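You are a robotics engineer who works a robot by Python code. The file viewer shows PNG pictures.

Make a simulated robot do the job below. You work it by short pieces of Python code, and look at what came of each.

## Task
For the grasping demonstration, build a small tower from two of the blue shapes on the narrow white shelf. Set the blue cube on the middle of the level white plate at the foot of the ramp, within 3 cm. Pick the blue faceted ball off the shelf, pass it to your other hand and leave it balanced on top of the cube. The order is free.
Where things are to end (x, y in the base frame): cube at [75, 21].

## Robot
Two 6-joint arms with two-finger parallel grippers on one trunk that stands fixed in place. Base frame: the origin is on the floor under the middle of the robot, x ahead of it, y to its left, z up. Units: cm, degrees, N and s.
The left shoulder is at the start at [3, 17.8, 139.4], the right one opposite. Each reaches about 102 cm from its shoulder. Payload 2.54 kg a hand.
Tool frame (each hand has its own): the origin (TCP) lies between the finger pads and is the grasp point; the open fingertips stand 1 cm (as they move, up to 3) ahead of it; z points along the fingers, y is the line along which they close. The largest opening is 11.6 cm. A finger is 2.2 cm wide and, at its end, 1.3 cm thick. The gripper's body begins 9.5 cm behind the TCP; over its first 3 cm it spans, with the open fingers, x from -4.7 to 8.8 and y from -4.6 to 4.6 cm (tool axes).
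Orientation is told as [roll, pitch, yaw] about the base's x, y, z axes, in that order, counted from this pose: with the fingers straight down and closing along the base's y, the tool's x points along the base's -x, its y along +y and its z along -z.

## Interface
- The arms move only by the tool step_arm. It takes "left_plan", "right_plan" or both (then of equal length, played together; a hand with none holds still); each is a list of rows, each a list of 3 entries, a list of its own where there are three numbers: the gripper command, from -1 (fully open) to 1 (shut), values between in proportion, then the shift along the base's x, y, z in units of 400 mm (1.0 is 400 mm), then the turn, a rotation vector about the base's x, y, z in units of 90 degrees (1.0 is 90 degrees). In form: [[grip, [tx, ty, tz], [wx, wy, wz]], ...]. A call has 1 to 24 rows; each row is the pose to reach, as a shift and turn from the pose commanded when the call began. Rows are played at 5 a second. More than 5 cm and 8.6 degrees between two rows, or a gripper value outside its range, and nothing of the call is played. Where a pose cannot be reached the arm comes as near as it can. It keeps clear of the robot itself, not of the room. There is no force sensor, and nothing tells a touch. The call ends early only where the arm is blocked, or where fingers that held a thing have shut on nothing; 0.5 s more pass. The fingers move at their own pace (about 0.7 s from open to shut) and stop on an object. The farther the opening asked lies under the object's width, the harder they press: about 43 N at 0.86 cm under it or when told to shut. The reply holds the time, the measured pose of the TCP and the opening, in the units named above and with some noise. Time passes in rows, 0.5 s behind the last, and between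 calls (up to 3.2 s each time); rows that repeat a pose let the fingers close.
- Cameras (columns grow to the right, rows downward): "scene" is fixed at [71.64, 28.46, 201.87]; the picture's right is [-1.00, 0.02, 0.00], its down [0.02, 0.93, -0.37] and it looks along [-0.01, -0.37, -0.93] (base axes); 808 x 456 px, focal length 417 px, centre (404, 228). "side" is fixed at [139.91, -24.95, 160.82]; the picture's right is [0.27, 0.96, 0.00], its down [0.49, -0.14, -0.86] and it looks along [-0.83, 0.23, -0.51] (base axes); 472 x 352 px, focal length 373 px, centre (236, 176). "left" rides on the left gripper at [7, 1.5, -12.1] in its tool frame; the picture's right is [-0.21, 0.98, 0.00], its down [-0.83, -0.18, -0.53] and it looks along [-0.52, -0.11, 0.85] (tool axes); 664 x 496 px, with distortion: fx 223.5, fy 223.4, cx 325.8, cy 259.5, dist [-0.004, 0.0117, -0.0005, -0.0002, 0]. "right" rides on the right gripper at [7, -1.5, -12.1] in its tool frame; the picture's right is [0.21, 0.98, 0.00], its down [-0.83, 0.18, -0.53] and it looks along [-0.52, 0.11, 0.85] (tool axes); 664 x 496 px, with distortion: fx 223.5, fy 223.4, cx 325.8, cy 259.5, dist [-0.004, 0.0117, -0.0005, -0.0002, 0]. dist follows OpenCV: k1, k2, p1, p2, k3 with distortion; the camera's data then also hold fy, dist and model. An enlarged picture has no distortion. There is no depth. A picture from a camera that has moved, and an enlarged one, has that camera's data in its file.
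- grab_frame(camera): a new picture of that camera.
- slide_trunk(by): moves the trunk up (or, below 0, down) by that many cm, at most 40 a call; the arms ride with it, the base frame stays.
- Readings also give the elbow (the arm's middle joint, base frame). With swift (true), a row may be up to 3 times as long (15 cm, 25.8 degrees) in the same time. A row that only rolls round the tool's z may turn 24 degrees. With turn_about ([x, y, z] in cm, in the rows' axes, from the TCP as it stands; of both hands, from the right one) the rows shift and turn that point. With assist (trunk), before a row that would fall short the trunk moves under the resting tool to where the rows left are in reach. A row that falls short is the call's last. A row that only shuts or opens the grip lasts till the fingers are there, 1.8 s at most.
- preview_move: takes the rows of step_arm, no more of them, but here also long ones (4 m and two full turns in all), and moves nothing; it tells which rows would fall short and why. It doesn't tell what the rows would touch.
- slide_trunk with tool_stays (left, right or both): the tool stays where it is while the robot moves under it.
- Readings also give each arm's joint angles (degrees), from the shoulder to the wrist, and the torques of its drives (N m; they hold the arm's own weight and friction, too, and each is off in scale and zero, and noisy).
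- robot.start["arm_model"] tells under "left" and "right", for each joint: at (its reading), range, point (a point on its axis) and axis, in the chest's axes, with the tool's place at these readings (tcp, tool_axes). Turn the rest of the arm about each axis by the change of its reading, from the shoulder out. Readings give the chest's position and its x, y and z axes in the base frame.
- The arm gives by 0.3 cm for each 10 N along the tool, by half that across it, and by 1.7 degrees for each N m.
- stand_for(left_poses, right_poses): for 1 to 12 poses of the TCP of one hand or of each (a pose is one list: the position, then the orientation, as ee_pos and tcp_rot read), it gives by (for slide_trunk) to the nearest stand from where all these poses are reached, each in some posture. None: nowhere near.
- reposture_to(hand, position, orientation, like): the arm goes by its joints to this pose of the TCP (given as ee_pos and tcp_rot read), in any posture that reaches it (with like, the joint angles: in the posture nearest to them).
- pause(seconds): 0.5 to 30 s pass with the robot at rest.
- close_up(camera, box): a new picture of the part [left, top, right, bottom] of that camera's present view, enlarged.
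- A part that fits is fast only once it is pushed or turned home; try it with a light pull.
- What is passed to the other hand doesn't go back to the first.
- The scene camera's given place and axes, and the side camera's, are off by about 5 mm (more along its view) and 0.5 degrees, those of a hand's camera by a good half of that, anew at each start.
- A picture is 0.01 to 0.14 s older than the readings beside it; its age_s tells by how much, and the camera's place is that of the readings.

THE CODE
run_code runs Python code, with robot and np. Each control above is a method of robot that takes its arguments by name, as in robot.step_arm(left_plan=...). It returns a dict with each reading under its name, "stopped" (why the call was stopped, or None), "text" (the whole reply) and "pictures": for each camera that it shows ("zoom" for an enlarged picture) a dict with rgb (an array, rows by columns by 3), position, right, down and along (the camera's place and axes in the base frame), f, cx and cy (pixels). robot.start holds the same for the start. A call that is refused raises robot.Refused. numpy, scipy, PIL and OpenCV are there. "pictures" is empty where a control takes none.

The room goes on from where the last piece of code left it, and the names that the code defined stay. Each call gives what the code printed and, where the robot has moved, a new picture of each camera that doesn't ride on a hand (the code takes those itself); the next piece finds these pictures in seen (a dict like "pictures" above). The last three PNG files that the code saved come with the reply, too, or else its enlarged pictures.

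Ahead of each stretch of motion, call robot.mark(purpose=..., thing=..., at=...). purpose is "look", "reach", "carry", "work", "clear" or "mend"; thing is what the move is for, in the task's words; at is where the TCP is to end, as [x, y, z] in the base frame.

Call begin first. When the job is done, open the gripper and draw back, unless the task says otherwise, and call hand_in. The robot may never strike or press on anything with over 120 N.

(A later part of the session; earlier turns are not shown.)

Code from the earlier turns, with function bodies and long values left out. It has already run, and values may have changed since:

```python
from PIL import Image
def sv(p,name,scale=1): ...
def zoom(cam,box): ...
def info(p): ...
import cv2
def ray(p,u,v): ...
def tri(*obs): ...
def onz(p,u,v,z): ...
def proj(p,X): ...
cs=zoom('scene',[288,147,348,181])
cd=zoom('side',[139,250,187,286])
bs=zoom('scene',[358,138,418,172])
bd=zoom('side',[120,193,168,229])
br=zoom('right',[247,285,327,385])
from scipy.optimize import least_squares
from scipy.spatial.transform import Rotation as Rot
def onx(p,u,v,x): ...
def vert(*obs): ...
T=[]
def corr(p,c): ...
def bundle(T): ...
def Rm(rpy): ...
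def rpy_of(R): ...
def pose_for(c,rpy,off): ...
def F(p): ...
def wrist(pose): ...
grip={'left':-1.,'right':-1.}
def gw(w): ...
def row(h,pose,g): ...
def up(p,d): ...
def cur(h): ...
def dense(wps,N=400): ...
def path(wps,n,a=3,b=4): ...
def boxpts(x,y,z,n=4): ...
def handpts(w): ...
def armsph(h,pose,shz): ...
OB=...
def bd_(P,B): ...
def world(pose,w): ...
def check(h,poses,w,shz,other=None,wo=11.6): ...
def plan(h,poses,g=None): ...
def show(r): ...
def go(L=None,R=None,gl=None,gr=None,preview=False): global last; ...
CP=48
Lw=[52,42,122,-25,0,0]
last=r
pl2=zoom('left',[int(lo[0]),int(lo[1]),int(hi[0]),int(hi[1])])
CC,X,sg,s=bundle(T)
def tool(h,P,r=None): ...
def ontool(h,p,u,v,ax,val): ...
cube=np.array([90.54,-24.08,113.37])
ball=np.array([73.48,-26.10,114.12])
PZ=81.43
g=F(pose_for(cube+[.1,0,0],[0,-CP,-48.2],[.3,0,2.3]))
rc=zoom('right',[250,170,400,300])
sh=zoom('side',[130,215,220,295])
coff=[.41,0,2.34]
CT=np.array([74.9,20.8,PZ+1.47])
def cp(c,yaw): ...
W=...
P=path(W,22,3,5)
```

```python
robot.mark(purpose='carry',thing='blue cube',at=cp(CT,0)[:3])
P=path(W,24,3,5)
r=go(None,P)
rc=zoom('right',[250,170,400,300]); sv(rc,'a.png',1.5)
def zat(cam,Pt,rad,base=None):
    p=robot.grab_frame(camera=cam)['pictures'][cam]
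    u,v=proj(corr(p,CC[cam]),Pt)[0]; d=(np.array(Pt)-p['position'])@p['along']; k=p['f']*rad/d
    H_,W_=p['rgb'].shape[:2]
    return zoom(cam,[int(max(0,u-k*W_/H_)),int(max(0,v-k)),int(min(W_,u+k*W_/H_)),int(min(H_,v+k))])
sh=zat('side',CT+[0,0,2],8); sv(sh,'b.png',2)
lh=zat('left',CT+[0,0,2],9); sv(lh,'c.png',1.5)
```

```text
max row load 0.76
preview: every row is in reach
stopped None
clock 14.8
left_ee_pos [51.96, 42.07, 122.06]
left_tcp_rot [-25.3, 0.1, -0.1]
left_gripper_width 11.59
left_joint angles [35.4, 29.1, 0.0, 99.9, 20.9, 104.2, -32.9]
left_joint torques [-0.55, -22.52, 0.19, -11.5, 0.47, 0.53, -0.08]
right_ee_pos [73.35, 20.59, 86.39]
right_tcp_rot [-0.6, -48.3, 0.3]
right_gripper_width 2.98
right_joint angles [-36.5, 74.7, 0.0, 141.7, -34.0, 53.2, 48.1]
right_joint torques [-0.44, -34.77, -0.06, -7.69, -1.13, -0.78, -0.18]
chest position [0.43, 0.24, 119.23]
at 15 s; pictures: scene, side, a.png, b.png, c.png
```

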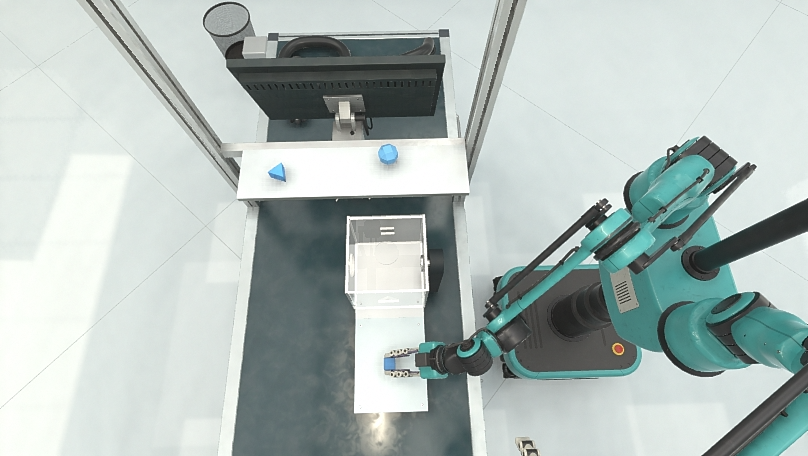

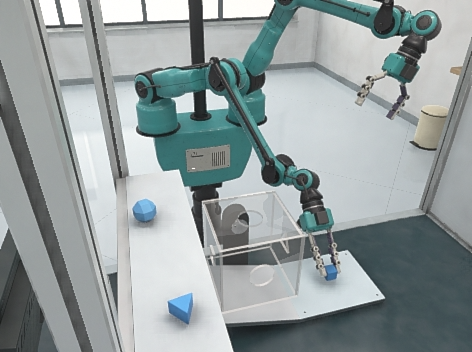

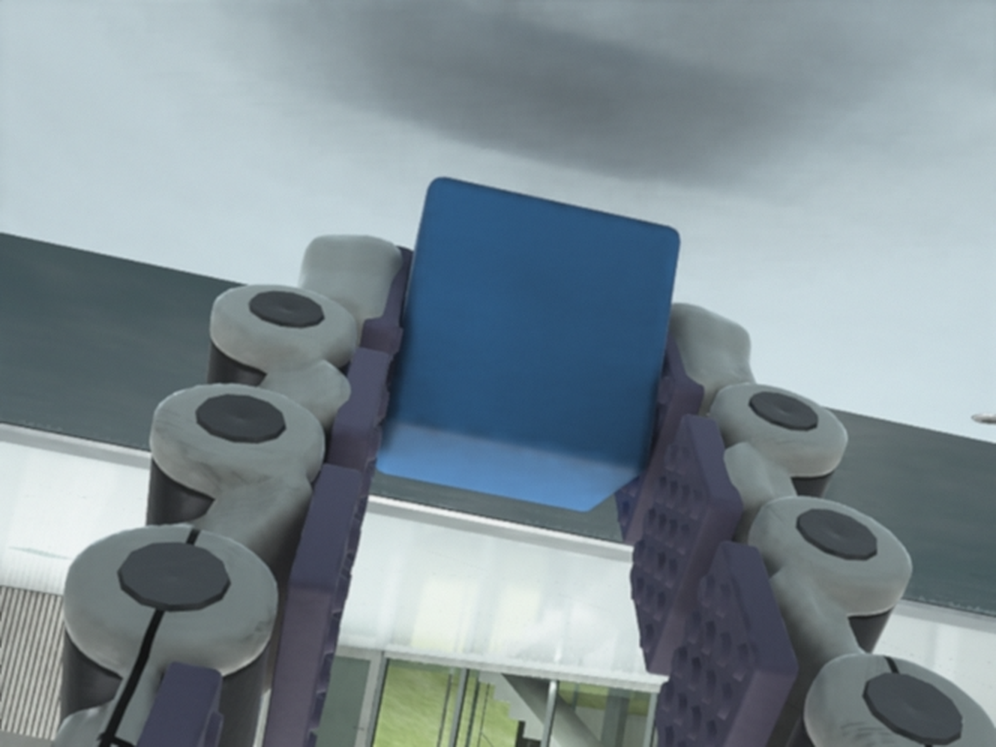

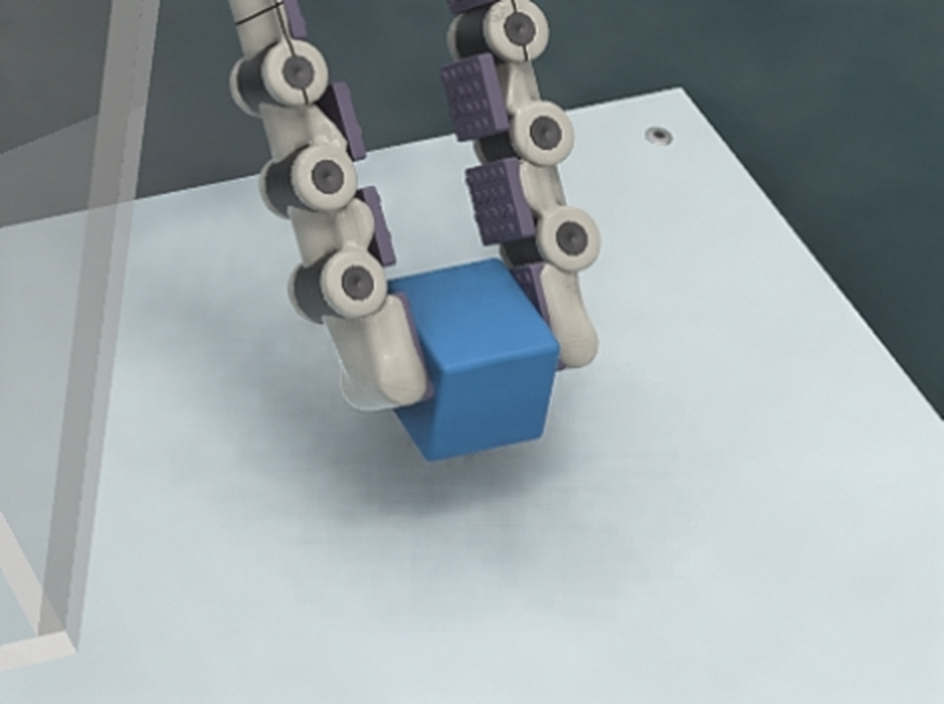

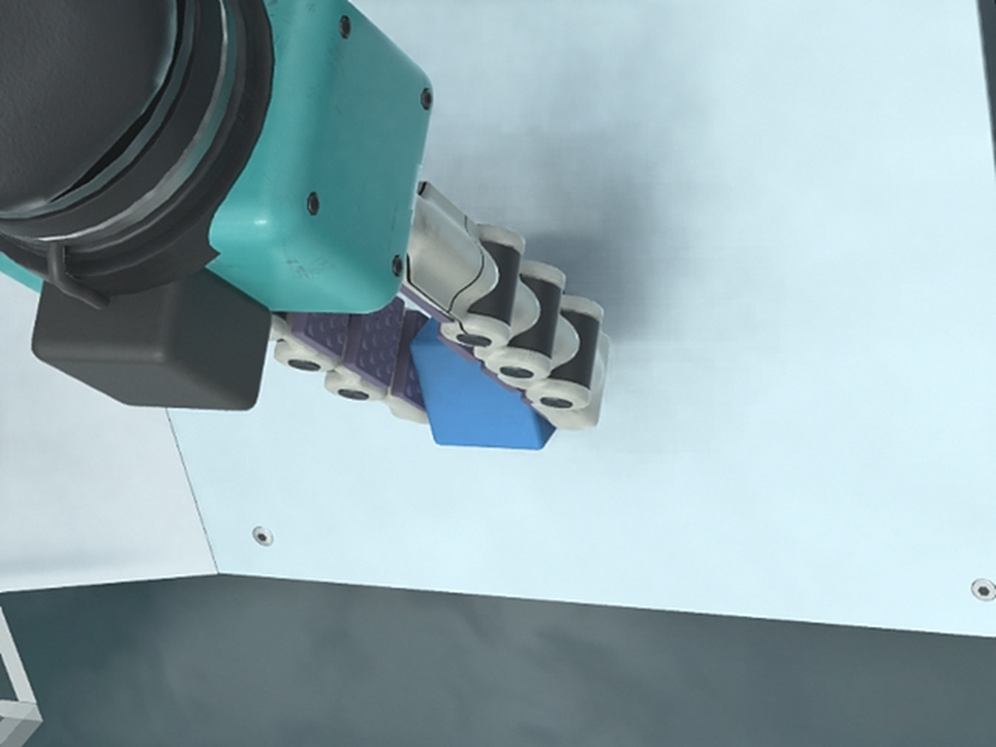

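```python
def ct(*obs): return tri(*[(corr(p,CC[n]),u,v) for n,p,u,v in obs])
a_=ct(('side',sh,441/2,369/2),('left',lh,435/1.5,446/1.5)); b_=ct(('side',sh,559/2,346/2),('left',lh,542/1.5,451/1.5))
print(a_,b_)
print(onx(corr(sh,CC['side']),428/2,462/2,a_[0][0]),onx(corr(sh,CC['side']),543/2,438/2,b_[0][0]))
print('fk',np.array(last['right_ee_pos'])+Rm(last['right_tcp_rot'])@coff)
r1=zat('right',X[8],4); r2=zat('right',X[9],4)
sv(r1,'a.png');sv(r2,'b.png')
print(proj(corr(r1,CC['right']),X[8]),proj(corr(r2,CC['right']),X[[9,12]]))
```

```text
(array([76.09, 19.1 , 86.1 ]), [0.07, 0.07]) (array([76.11, 22.01, 86.04]), [0.05, 0.05])
[76.09 19.11 83.21] [76.11 22.   83.18]
fk [74.8244012  20.57321571 84.52732467]
[[334.72694676 251.26120856]] [[337.56296256 252.54221826]
 [373.72158091 282.94428341]]
at 15 s; pictures: a.png, b.png
```

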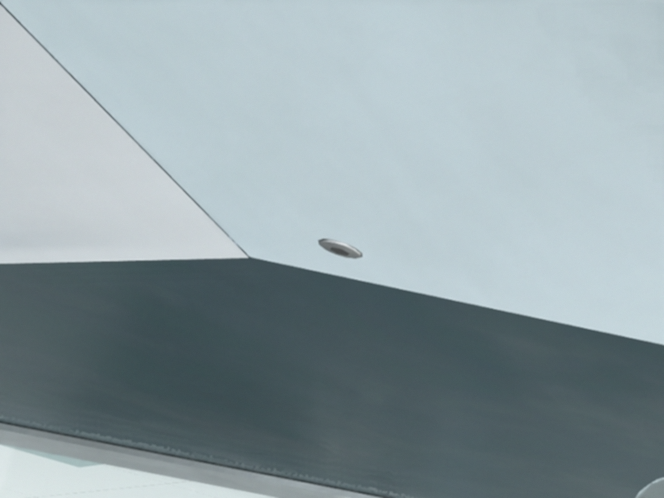

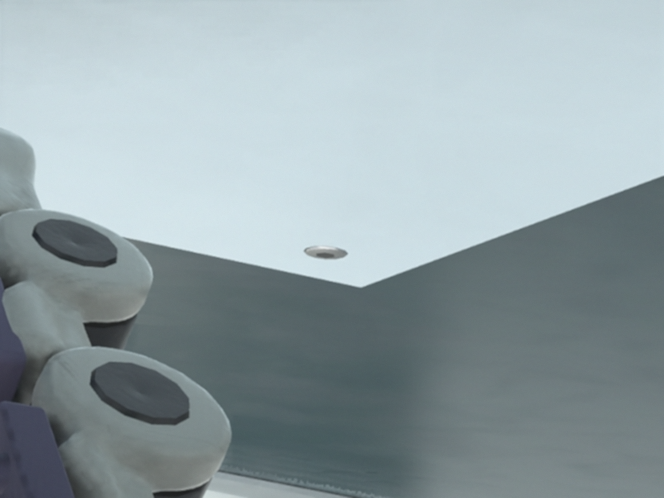

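```python
q=up(cur('right'),-1.75)
robot.mark(purpose='carry',thing='blue cube',at=q[:3])
r=go(None,path([cur('right'),q],4,1,3))
sh=zat('side',CT+[0,0,2],8); sv(sh,'b.png',2)
rc=zoom('right',[250,170,400,300]); sv(rc,'a.png',1.5)
```

```text
max row load 0.15
preview: every row is in reach
stopped None
clock 15.9
left_ee_pos [51.81, 42.07, 122.06]
left_tcp_rot [-25.3, 0.1, -0.1]
left_gripper_width 11.59
left_joint angles [35.4, 29.2, 0.0, 99.9, 20.9, 104.2, -32.9]
left_joint torques [0.17, -22.67, 0.49, -11.23, 0.54, 0.47, -0.11]
right_ee_pos [73.18, 20.71, 84.77]
right_tcp_rot [-0.3, -48.5, 0.1]
right_gripper_width 2.98
right_joint angles [-36.6, 77.2, 0.0, 142.5, -34.2, 53.0, 48.3]
right_joint torques [-1.16, -33.71, 0.1, -6.64, -0.49, -0.22, -0.16]
chest position [0.38, 0.23, 119.24]
at 16 s; pictures: scene, side, b.png, a.png
```

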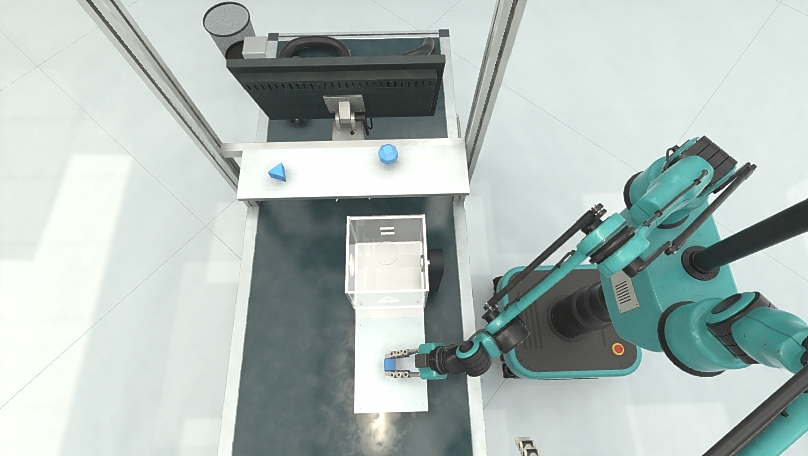

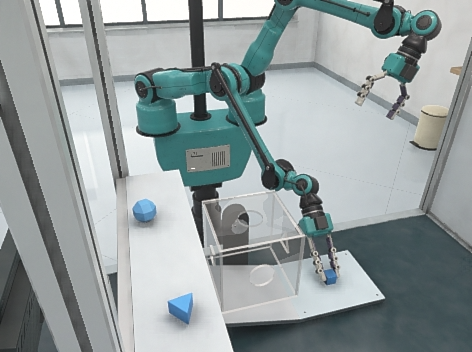

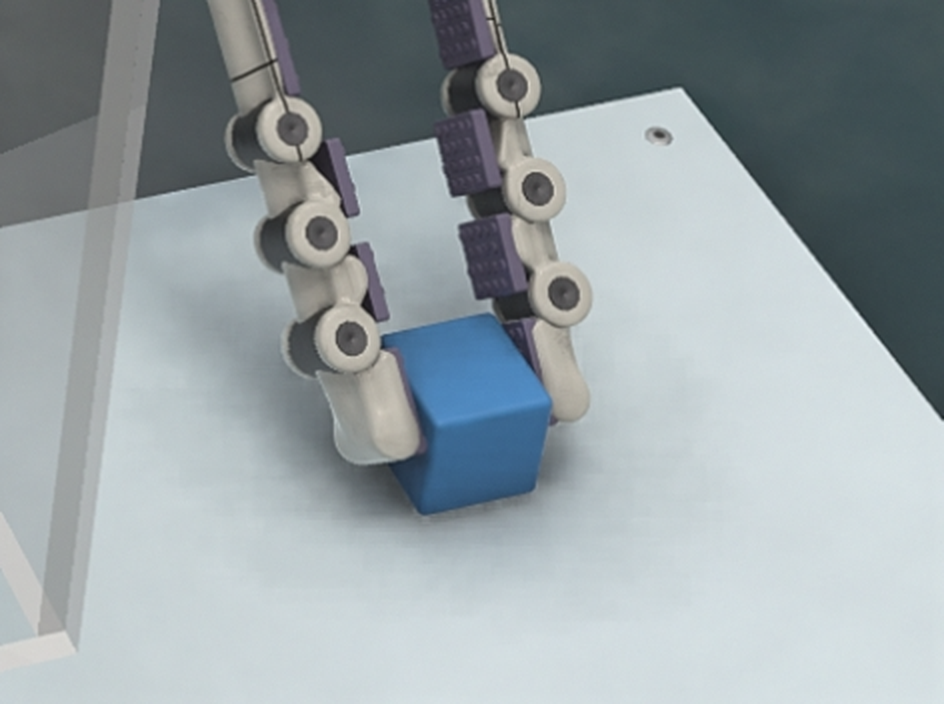

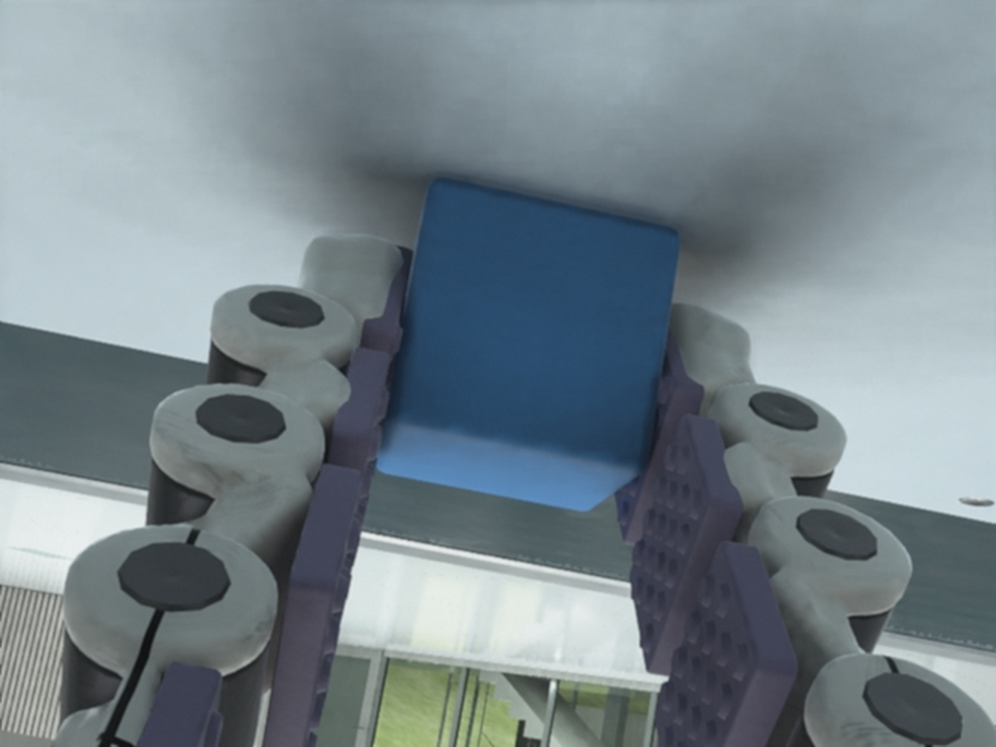

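```python
BY=-72.6; T0=35
bg=F(pose_for(ball,[0,-T0,BY],[0,0,1.85])); bpre=F(pose_for(ball,[0,-T0,BY],[0,0,8.5]))
c0=cur('right')
W=[c0,[71.5,20.8,91,0,-48,0],[70.5,20,106,0,-45,-6],[70.5,12,119,0,-41,-24],[71,-6,124,0,-37,-55],bpre]
P=path(W,23,3,4); check('right',P,7.5,119.2,[Lw]); check('right',[bg],7.5,119.2); print(np.round(P,1))
go(None,P,preview=True)
H=np.array([68,14,118.])
hr=F(pose_for(H,[0,50,-90],[0,0,1.85])); hl=F(pose_for(H,[-50,0,0],[0,0,1.85])); hlpre=F(pose_for(H,[-50,0,0],[0,0,9]))
go([Lw,Lw,Lw,hlpre,hl],[W[3],bpre,bg,hr,hr],gw(7.5),gw(4.5),preview=True)
check('right',[hr],4.5,119.2,[hl],7.5)
```

```text
max row load 0.74
right {'post_arm': (11.9, 22), 'shelf': (6.4, 22), 'box': (5.3, 9), 'box_arm': (11.2, 0), 'table': (1.1, 0), 'ball': (3.2, 22), 'other': (7.3, 7)} D 59.7 j2 77.3
right {'post_arm': (9.3, 0), 'shelf': (1.0, 0), 'box': (9.1, 0), 'ball': (0.6, 0)} D 58.6 j2 44.5
[[ 73.2  20.8  85.1   0.  -48.2   0. ]
 [ 72.6  20.8  86.8   0.  -48.2   0. ]
 [ 71.7  20.8  89.8   0.  -48.1   0. ]
 [ 71.2  20.8  93.5   0.  -47.8  -0.2]
 [ 70.9  20.7  97.2   0.  -47.1  -1.3]
 [ 70.6  20.4 100.9   0.  -46.3  -3. ]
 [ 70.5  20.1 104.6   0.  -45.4  -5.1]
 [ 70.5  19.5 108.2  -0.  -44.4  -7.7]
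 [ 70.5  18.1 111.7   0.  -43.5 -11.3]
 [ 70.5  16.2 114.8   0.  -42.6 -15.5]
 [ 70.5  13.8 117.6   0.  -41.6 -20.5]
 [ 70.5  10.8 119.7  -0.  -40.6 -26.5]
 [ 70.6   7.5 121.2   0.  -39.7 -32.8]
 [ 70.7   4.  122.4   0.  -38.9 -39.2]
 [ 70.8   0.4 123.3   0.  -38.1 -45.3]
 [ 70.9  -3.3 123.9   0.  -37.4 -51.1]
 [ 71.   -7.  124.   -0.  -36.8 -56.4]
 [ 71.2 -10.7 123.7  -0.  -36.3 -61.1]
 [ 71.5 -14.4 123.2  -0.1 -35.8 -65.4]
 [ 71.7 -17.5 122.4  -0.1 -35.4 -68.8]
 [ 71.9 -19.7 121.7  -0.  -35.2 -71. ]
 [ 72.  -21.  121.2  -0.  -35.  -72.2]
 [ 72.  -21.4 121.1   0.  -35.  -72.6]]
preview: every row is in reach
preview: every row is in reach
right {'box': (10.5, 0), 'other': (1.2, 0)} D 58.2 j2 44.5
at 16 s; pictures: scene, side
```

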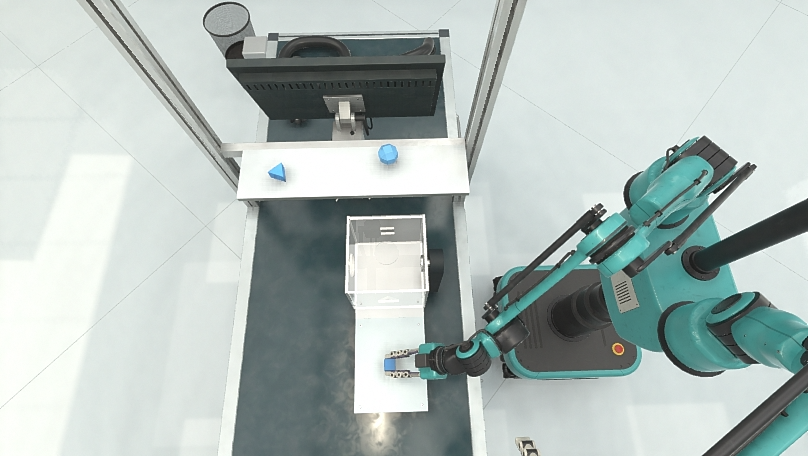

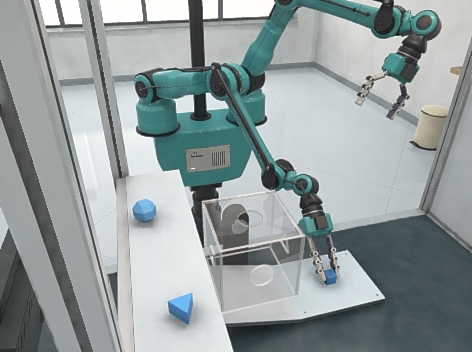

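```python
robot.mark(purpose='clear',thing='blue cube',at=c0[:3])
r=go(None,[c0],None,gw(7.2))
if r and r['right_gripper_width']>6.5:
    robot.mark(purpose='reach',thing='blue faceted ball',at=bg[:3])
    r=go(None,P)
    rb=zat('right',ball,5); sv(rb,'a.png',1.5); print((proj(corr(rb,CC['right']),X[4:8])*1.5).round())
    c1=zat('side',CT,4); sv(c1,'b.png',2)
    c2=zat('left',CT,5); sv(c2,'c.png',1.5)
    c3=zat('scene',CT,5)
```

```text
preview: every row is in reach
stopped None
clock 16.6
left_ee_pos [51.85, 42.08, 122.04]
left_tcp_rot [-25.3, 0.1, -0.1]
left_gripper_width 11.59
left_joint angles [35.4, 29.2, 0.0, 99.9, 20.9, 104.2, -32.9]
left_joint torques [-0.12, -23.21, 0.62, -11.42, 0.51, 0.46, -0.2]
right_ee_pos [73.4, 20.6, 84.7]
right_tcp_rot [-0.2, -48.5, 0.2]
right_gripper_width 7.15
right_joint angles [-36.6, 77.3, 0.0, 142.7, -34.2, 53.1, 48.4]
right_joint torques [-1.13, -35.88, 0.29, -7.66, -1.23, -0.76, -0.17]
chest position [0.42, 0.24, 119.23]
preview: every row is in reach
stopped None
clock 21.6
left_ee_pos [51.85, 42.11, 122.03]
left_tcp_rot [-25.3, 0.1, -0.1]
left_gripper_width 11.59
left_joint angles [35.6, 29.3, 0.0, 99.9, 20.9, 104.3, -33.1]
left_joint torques [-0.17, -22.88, 0.21, -11.55, 0.52, 0.55, -0.14]
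right_ee_pos [71.84, -21.55, 121.26]
right_tcp_rot [0.1, -35.1, -72.4]
right_gripper_width 7.15
right_joint angles [-8.4, 39.6, 0.0, 98.8, -34.7, 84.5, 82.6]
right_joint torques [-1.06, -31.09, 0.17, -9.34, -1.38, -0.19, -0.15]
chest position [0.4, 0.11, 119.17]
[[396. 539.]
 [536. 567.]
 [568. 495.]
 [417. 462.]]
at 22 s; pictures: scene, side, a.png, b.png, c.png
```

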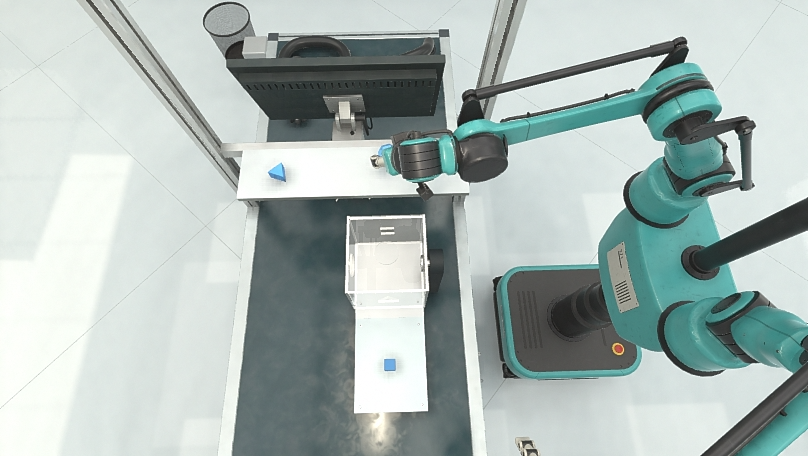

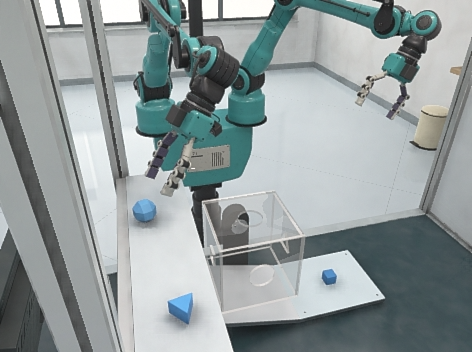

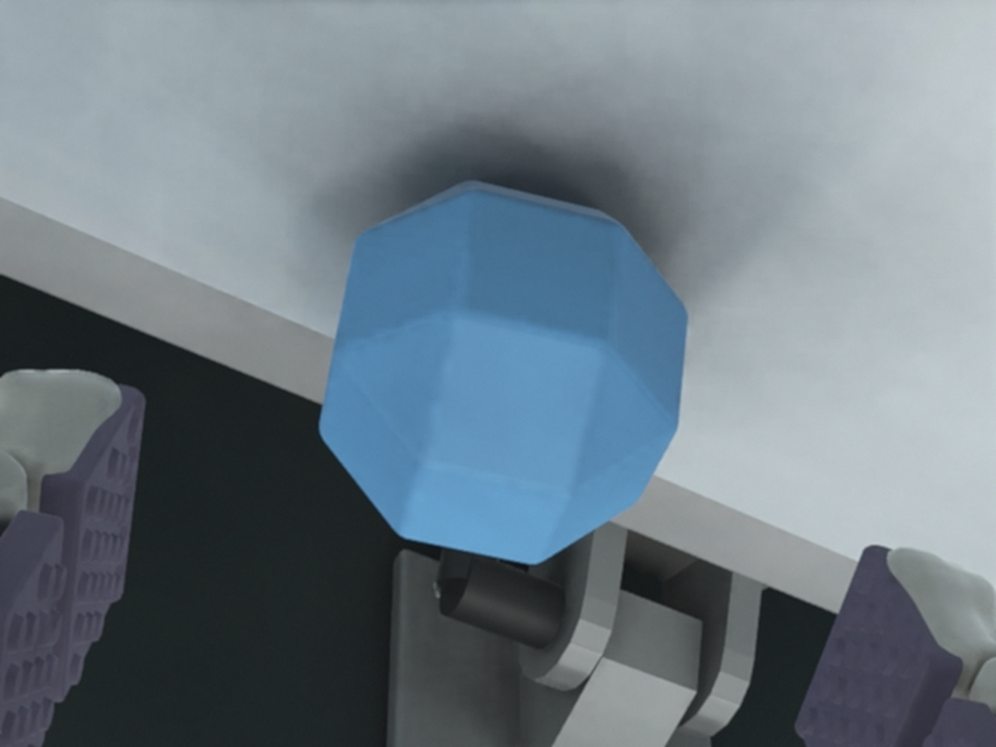

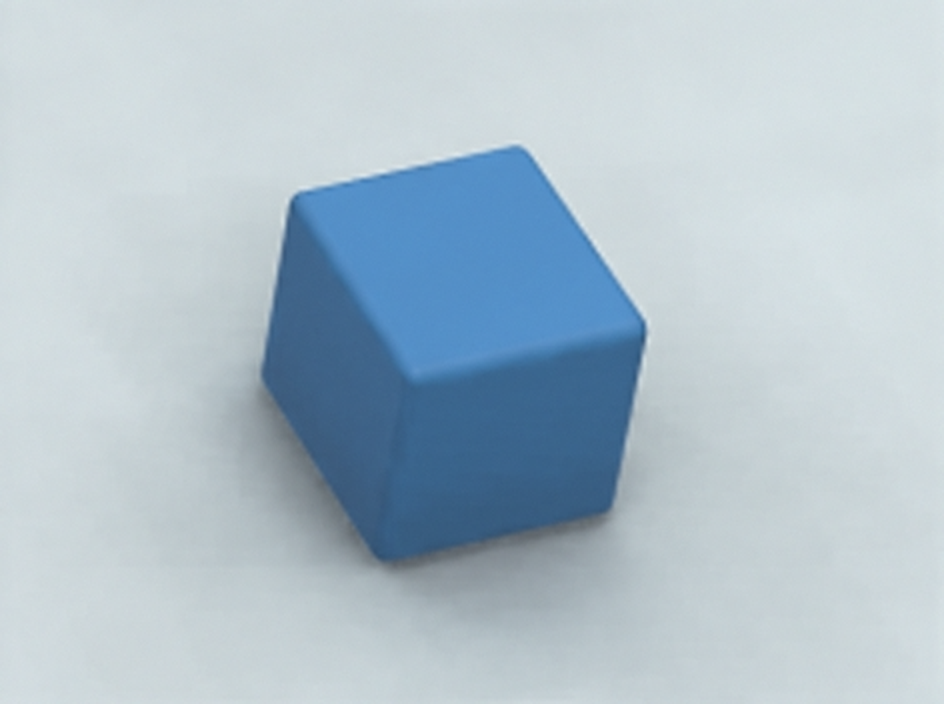

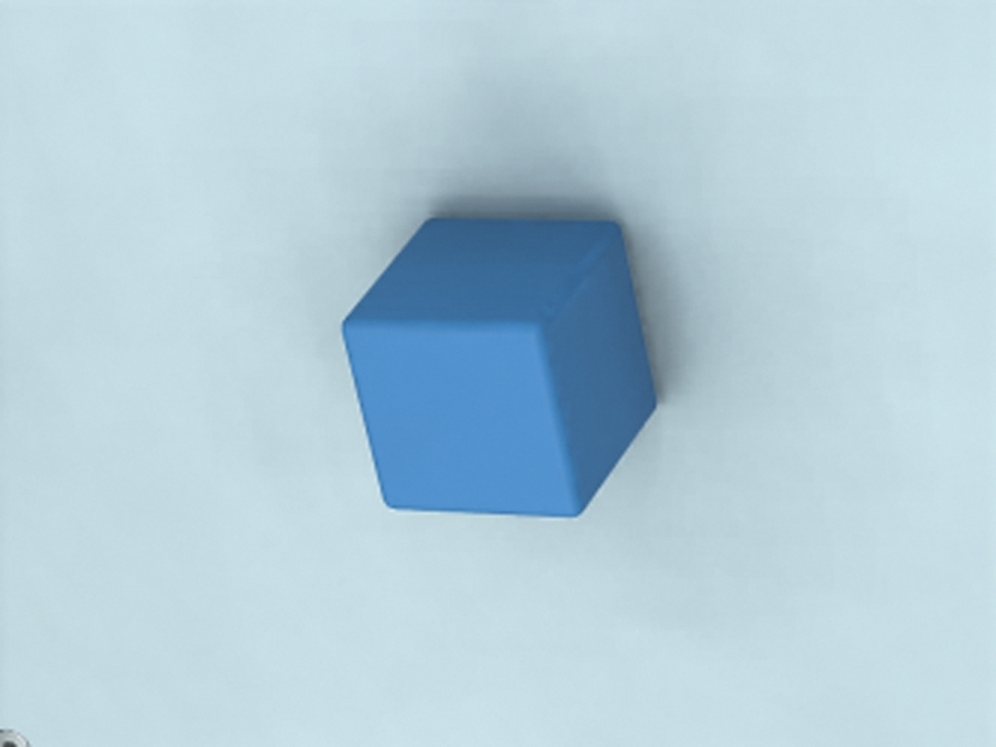

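```python
import itertools
from scipy.spatial import ConvexHull
def rco(w,k=.4142):
    V=[]
    for ax in range(3):
        for sg_ in itertools.product((1,-1),repeat=3):
            v=np.array(sg_)*k; v[ax]=sg_[ax]; V.append(v*w/2)
    return np.array(V)
V0=rco(2); ED=[(i,j) for i in range(24) for j in range(i) if abs(np.linalg.norm(V0[i]-V0[j])-.8284)<.01]
def contour(p,near=None):
    im=p['rgb'].astype(float); m=((im[...,2]-im[...,0])/(im[...,2]+1)>.3)&(im[...,2]>im[...,1]*1.12)&(im[...,2]>60)
    cs_,_=cv2.findContours(m.astype(np.uint8),cv2.RETR_EXTERNAL,cv2.CHAIN_APPROX_NONE)
    return max(cs_,key=cv2.contourArea)[:,0].astype(float)+.5
def sdist(uv,pts):
    E=ConvexHull(uv).equations; return (pts@E[:,:2].T+E[:,2]).max(1)+.5
def draw(p,n,V,E=ED,scale=1.5):
    im=cv2.resize(p['rgb'],None,fx=scale,fy=scale,interpolation=cv2.INTER_CUBIC); uv=proj(corr(p,CC[n]),V)*scale
    for i,j in E: cv2.line(im,tuple(int(x) for x in uv[i]),tuple(int(x) for x in uv[j]),(255,0,0),1,cv2.LINE_AA)
    return Image.fromarray(im)
views=[('scene',bs),('side',bd),('right',rb)]; cons=[contour(p)[::3] for n,p in views]
def bm(x): return x[:3]+rco(x[4],x[5])@Rot.from_euler('z',x[3],degrees=True).as_matrix().T
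f=least_squares(lambda x:np.concatenate([sdist(proj(corr(p,CC[n]),bm(x))+(x[6+2*i:8+2*i] if i<2 else 0),c) for i,((n,p),c) in enumerate(zip(views,cons))]+[x[6:]*2]),np.r_[ball,17.4,4.5,.414,0,0,0,0],loss='soft_l1')
print(f.x.round(3),np.abs(f.fun).mean()); draw(rb,'right',bm(f.x)).save('a.png')
CV=np.array(list(itertools.product((1,-1),repeat=3)))*.5
def cm(x): return x[:3]+CV*x[4]@Rot.from_euler('z',x[3],degrees=True).as_matrix().T
v2=[('scene',c3),('side',c1),('left',c2)]; k2=[contour(p)[::3] for n,p in v2]
f2=least_squares(lambda x:np.concatenate([sdist(proj(corr(p,CC[n]),cm(x)),c) for (n,p),c in zip(v2,k2)]),np.r_[CT,0,2.9],loss='soft_l1')
print(f2.x.round(2),np.abs(f2.fun).mean())
```

```text
[ 73.444 -25.982 114.196  17.204   4.437   0.42   -2.396  -4.561  -6.516
   3.163] 0.5187533957782055
[74.63 20.63 82.86 -0.12  2.92] 0.8457862921886947
at 22 s; pictures: a.png
```

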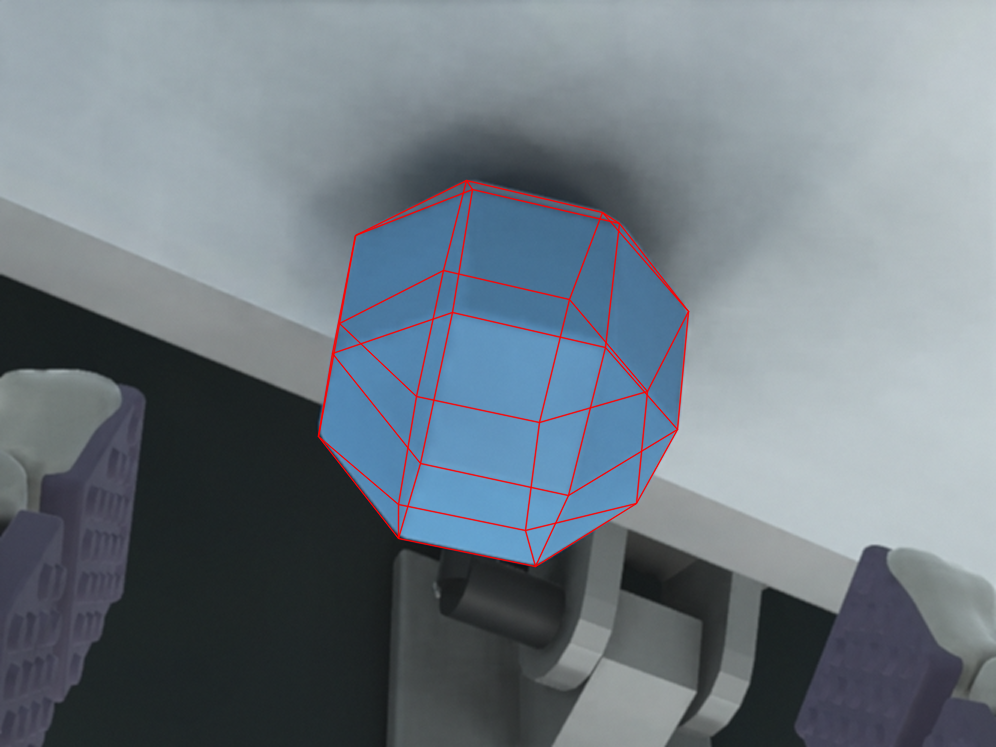

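```python
ball=np.array([73.46,-26.03,114.16]); CT=np.array([74.63,20.63,82.88])
bg=F(pose_for(ball+[.12,.05,-.1],[0,-T0,-72.8],[0,0,1.85]))
robot.mark(purpose='reach',thing='blue faceted ball',at=bg[:3])
P=path([cur('right'),bg],5,1,3)
r=go(None,P+[bg],None,[grip['right']]*5+[gw(3.3)])
rb=zat('right',ball,4); sv(rb,'a.png',1.5)
sb=zat('side',ball,6); sv(sb,'b.png',2)
print(tool('right',ball))
```

```text
max row load 0.44
preview: every row is in reach
stopped None
clock 23.6
left_ee_pos [51.84, 42.1, 122.04]
left_tcp_rot [-25.3, 0.1, -0.1]
left_gripper_width 11.59
left_joint angles [35.6, 29.3, 0.0, 99.9, 20.9, 104.3, -33.1]
left_joint torques [-0.3, -23.16, 0.11, -11.41, 0.47, 0.49, -0.1]
right_ee_pos [73.21, -25.02, 115.59]
right_tcp_rot [-0.1, -35.2, -72.7]
right_gripper_width 4.49
right_joint angles [-5.4, 43.6, 0.0, 105.8, -34.7, 83.1, 80.3]
right_joint torques [-0.82, -32.46, 0.47, -9.93, -1.41, -0.16, -0.11]
chest position [0.39, 0.1, 119.17]
[-0.02 -0.06  1.77]
at 24 s; pictures: scene, side, a.png, b.png
```

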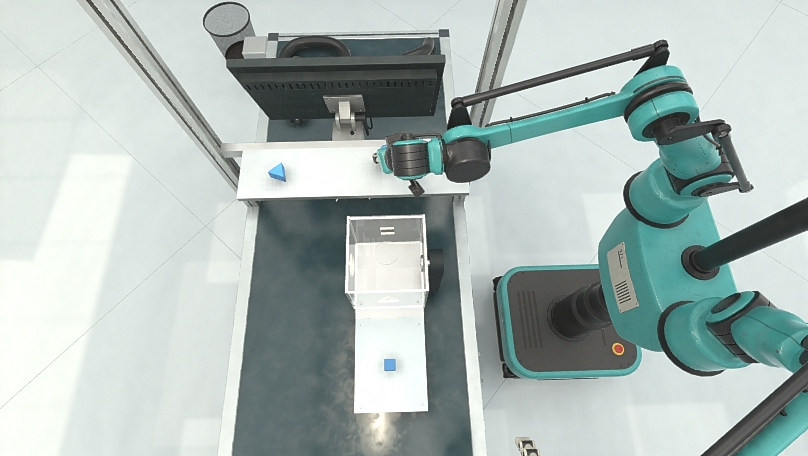

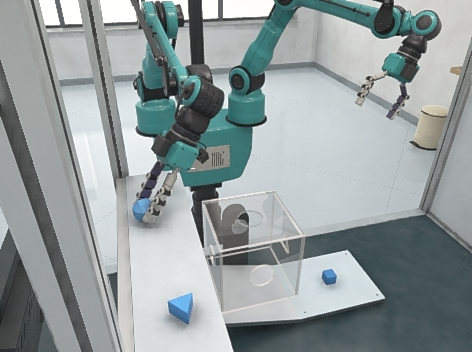

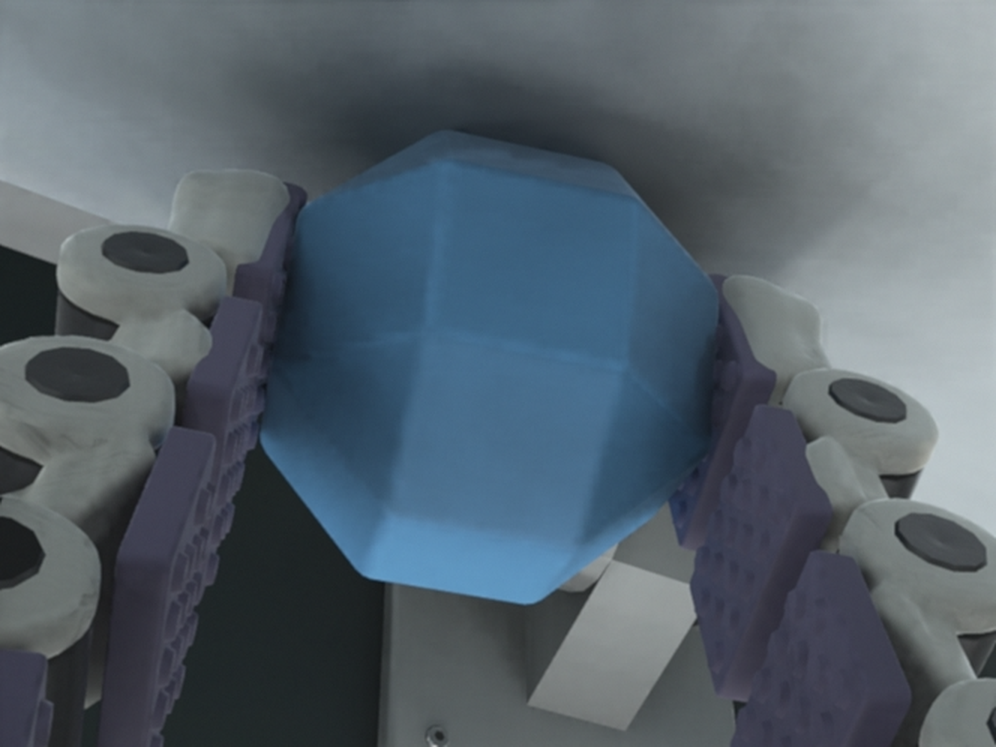

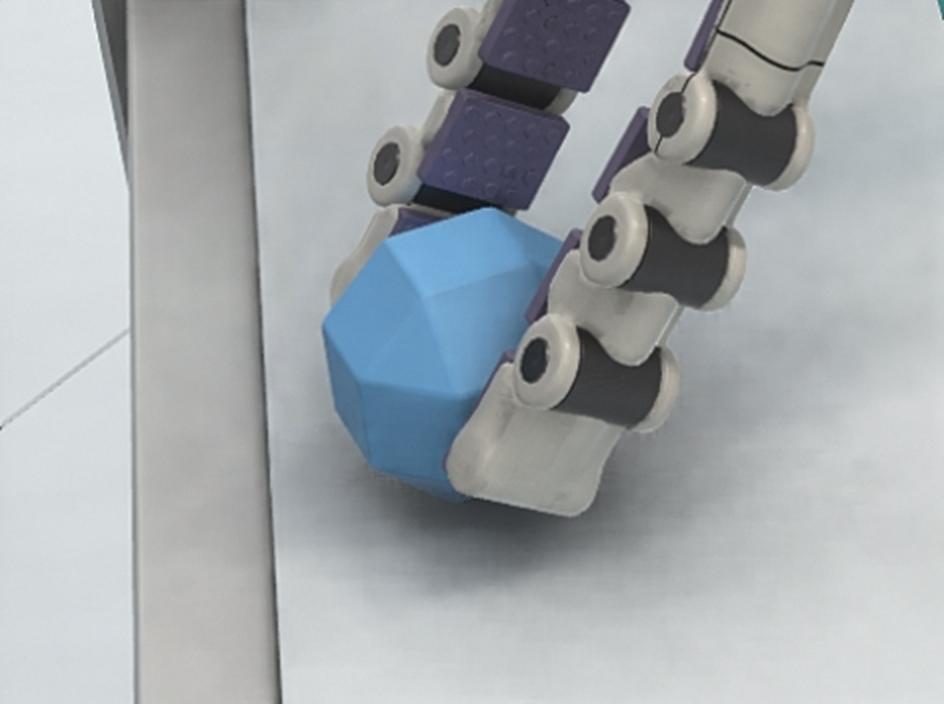

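```python
boff=np.array([0,0,1.77])
Rball_in_R=Rm(last['right_tcp_rot']).T@Rot.from_euler('z',17.3,degrees=True).as_matrix()
H=np.array([68,14,118.5])
def bp(c,rpy): return F(pose_for(c,rpy,boff))
hr=bp(H,[0,50,-90]); hlpre=F(pose_for(H,[-50,0,0],[0,0,9]))
W=[cur('right'),bp(ball+[-.3,1.2,3.5],[0,-33,-73]),bp([71,-8,119.5],[0,2,-81]),hr]
PR=path(W,18,3,4); PL=path([cur('left'),hlpre],18,5,5)
check('right',PR,4.5,119.2,PL,9); check('left',PL,9,119.2); print(np.round(PR,1))
gl=[gw(x) for x in np.interp(range(18),[2,10],[11.6,7.2])]
go(PL,PR,gl,None,preview=True)
```

```text
max row load 0.73
max row load 0.41
right {'post_arm': (9.4, 0), 'shelf': (1.2, 0), 'box': (8.6, 13), 'ball': (0.0, 0), 'other': (6.4, 17)} D 64.5 j2 47.8
left {'lwall': (11.8, 0)} D 62.2 j2 47.6
[[ 73.2 -24.9 116.2  -0.  -34.8 -72.8]
 [ 73.1 -24.5 118.   -0.  -34.1 -72.9]
 [ 72.6 -22.5 119.8   0.1 -30.1 -73.5]
 [ 72.2 -19.7 120.4   0.1 -24.  -75. ]
 [ 71.9 -16.9 120.8   0.1 -17.9 -76.4]
 [ 71.7 -14.2 121.    0.  -11.8 -77.9]
 [ 71.4 -11.5 121.2  -0.1  -5.6 -79.4]
 [ 71.1  -8.7 121.3  -0.    0.5 -80.7]
 [ 70.7  -6.  121.3   0.1   6.7 -81.9]
 [ 70.4  -3.3 121.2   0.2  12.9 -83.1]
 [ 70.   -0.6 121.1   0.2  19.  -84.2]
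 [ 69.6   2.1 121.    0.2  25.2 -85.4]
 [ 69.2   4.8 120.8   0.2  31.4 -86.5]
 [ 68.8   7.4 120.5   0.1  37.6 -87.7]
 [ 68.5   9.7 120.2   0.   43.  -88.7]
 [ 68.2  11.3 119.9   0.   46.9 -89.4]
 [ 68.1  12.3 119.7   0.   49.2 -89.9]
 [ 68.   12.6 119.6  -0.   50.  -90. ]]
preview: every row is in reach
at 24 s; pictures: scene, side
```

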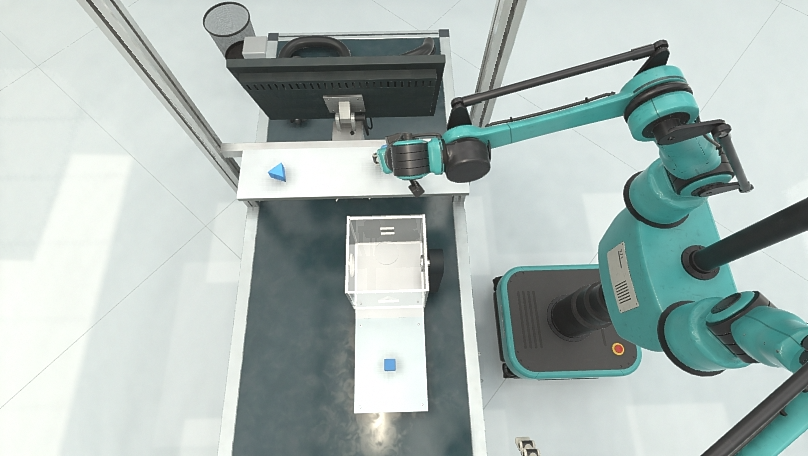

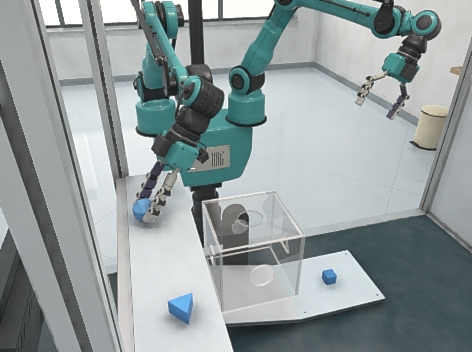

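```python
robot.mark(purpose='carry',thing='blue faceted ball',at=hr[:3])
r=go(PL,PR,gl,None)
Rr=Rm(last['right_tcp_rot']); Bc=np.array(last['right_ee_pos'])+Rr@boff; BR=Rr@Rball_in_R
V=Bc+rco(4.45)@BR.T
print(Bc,tool('left',Bc)); print((Rm(last['left_tcp_rot']).T@BR).round(3))
lb=zat('left',Bc,6); draw(lb,'left',V).save('a.png')
sb=zat('side',Bc+[0,2,2],9); draw(sb,'side',V,scale=2).save('b.png')
rb=zat('right',Bc,6); draw(rb,'right',V).save('c.png')
```

```text
preview: every row is in reach
stopped None
clock 27.8
left_ee_pos [67.68, 21.03, 124.29]
left_tcp_rot [-50.0, 0.2, 0.2]
left_gripper_width 7.15
left_joint angles [18.8, 45.8, 0.0, 96.1, 48.5, 104.0, -12.2]
left_joint torques [0.73, -28.07, 0.14, -11.81, 1.29, 0.4, -0.18]
right_ee_pos [67.84, 12.66, 119.76]
right_tcp_rot [0.0, 49.7, -89.9]
right_gripper_width 4.49
right_joint angles [-10.2, 42.8, 0.0, 106.4, 49.3, 82.1, 96.4]
right_joint torques [-0.86, -32.24, 0.3, -10.1, 1.91, -0.18, -0.11]
chest position [0.44, 0.1, 119.17]
[ 67.83764394  14.00992089 118.61518209] [-0.15 -0.17  9.03]
[[-1.     0.004  0.003]
 [-0.006 -0.706 -0.708]
 [-0.001 -0.708  0.706]]
at 28 s; pictures: scene, side, a.png, b.png, c.png
```

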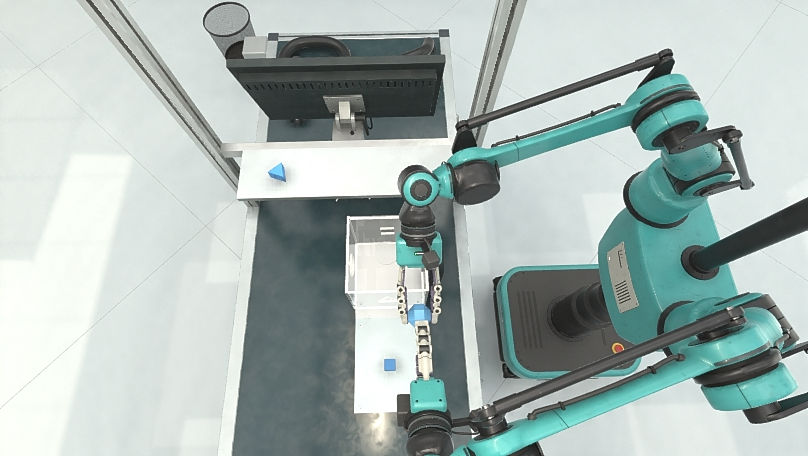

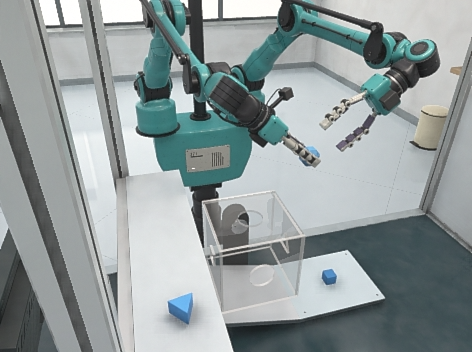

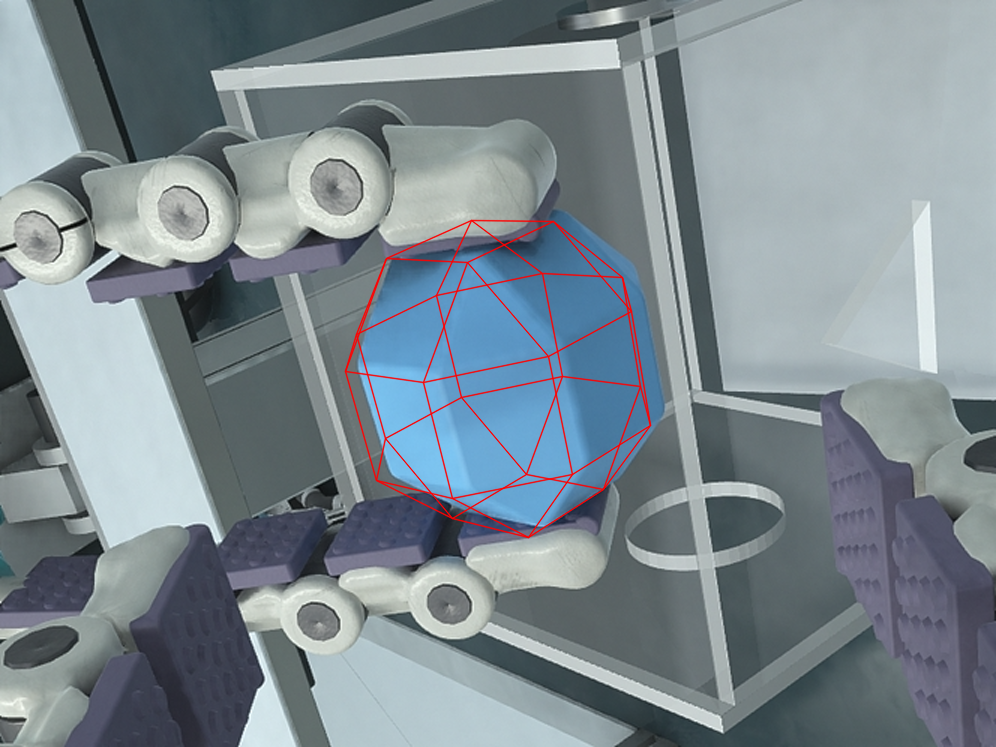

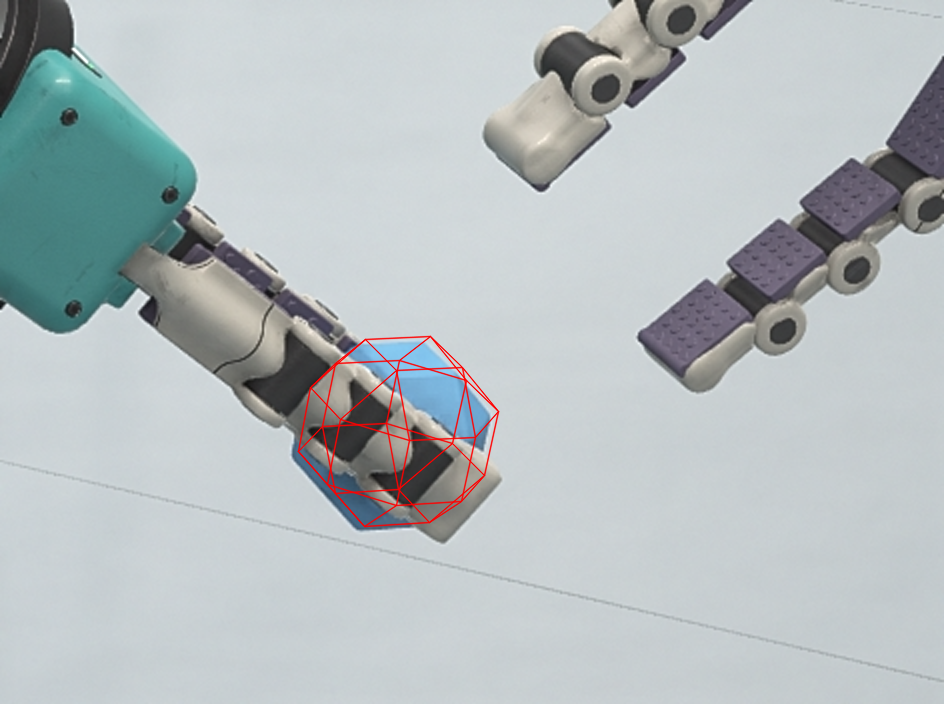

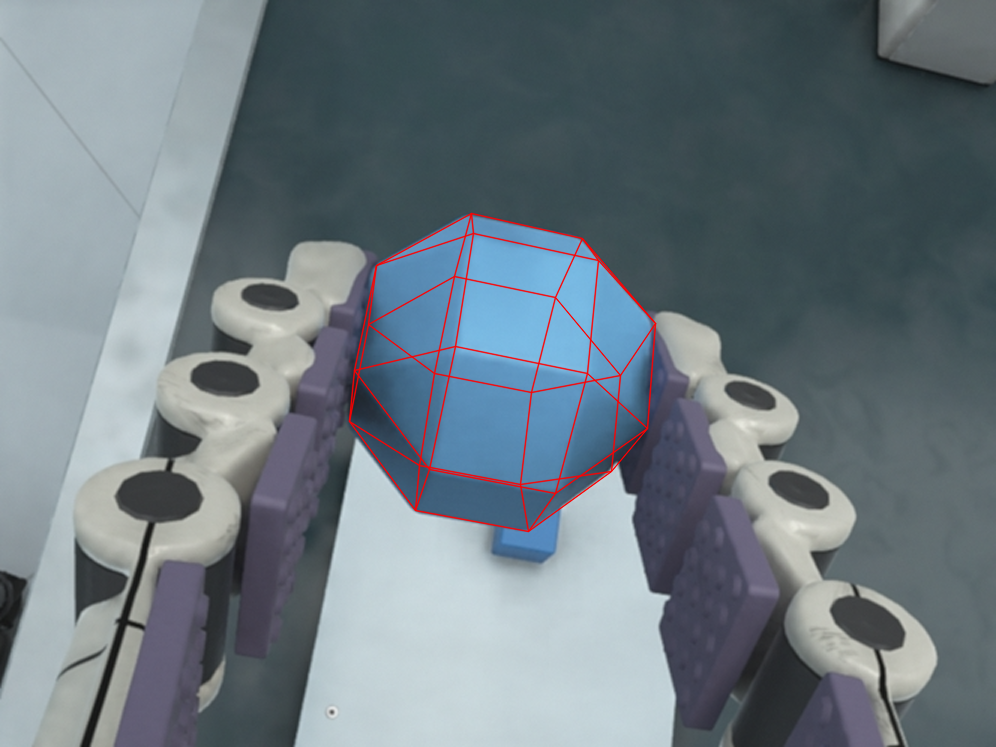

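```python
def fingerV(h,w=None):
    w=w or last[h+'_gripper_width']; tip=1+np.sqrt(5.2**2-(w/2-1.7)**2)-3.2
    Vt=np.array([[x,s_*w/2,z] for s_ in(1,-1) for x,z in((1.1,tip),(-1.1,tip),(-1.1,tip-2.3),(1.1,tip-2.3))])
    return np.array(last[h+'_ee_pos'])+Vt@Rm(last[h+'_tcp_rot']).T
FE=[(0,1),(1,2),(2,3),(3,0),(4,5),(5,6),(6,7),(7,4)]
VL=fingerV('left')
a1=zat('left',VL.mean(0),5); draw(a1,'left',VL,FE).save('a.png')
a2=zat('scene',Bc+[0,2,2],7); draw(a2,'scene',np.vstack([VL,V]),FE+[(i+8,j+8) for i,j in ED]).save('b.png')
draw(sb,'side',VL,FE,2).save('c.png')
```

```text
at 28 s; pictures: a.png, b.png, c.png
```

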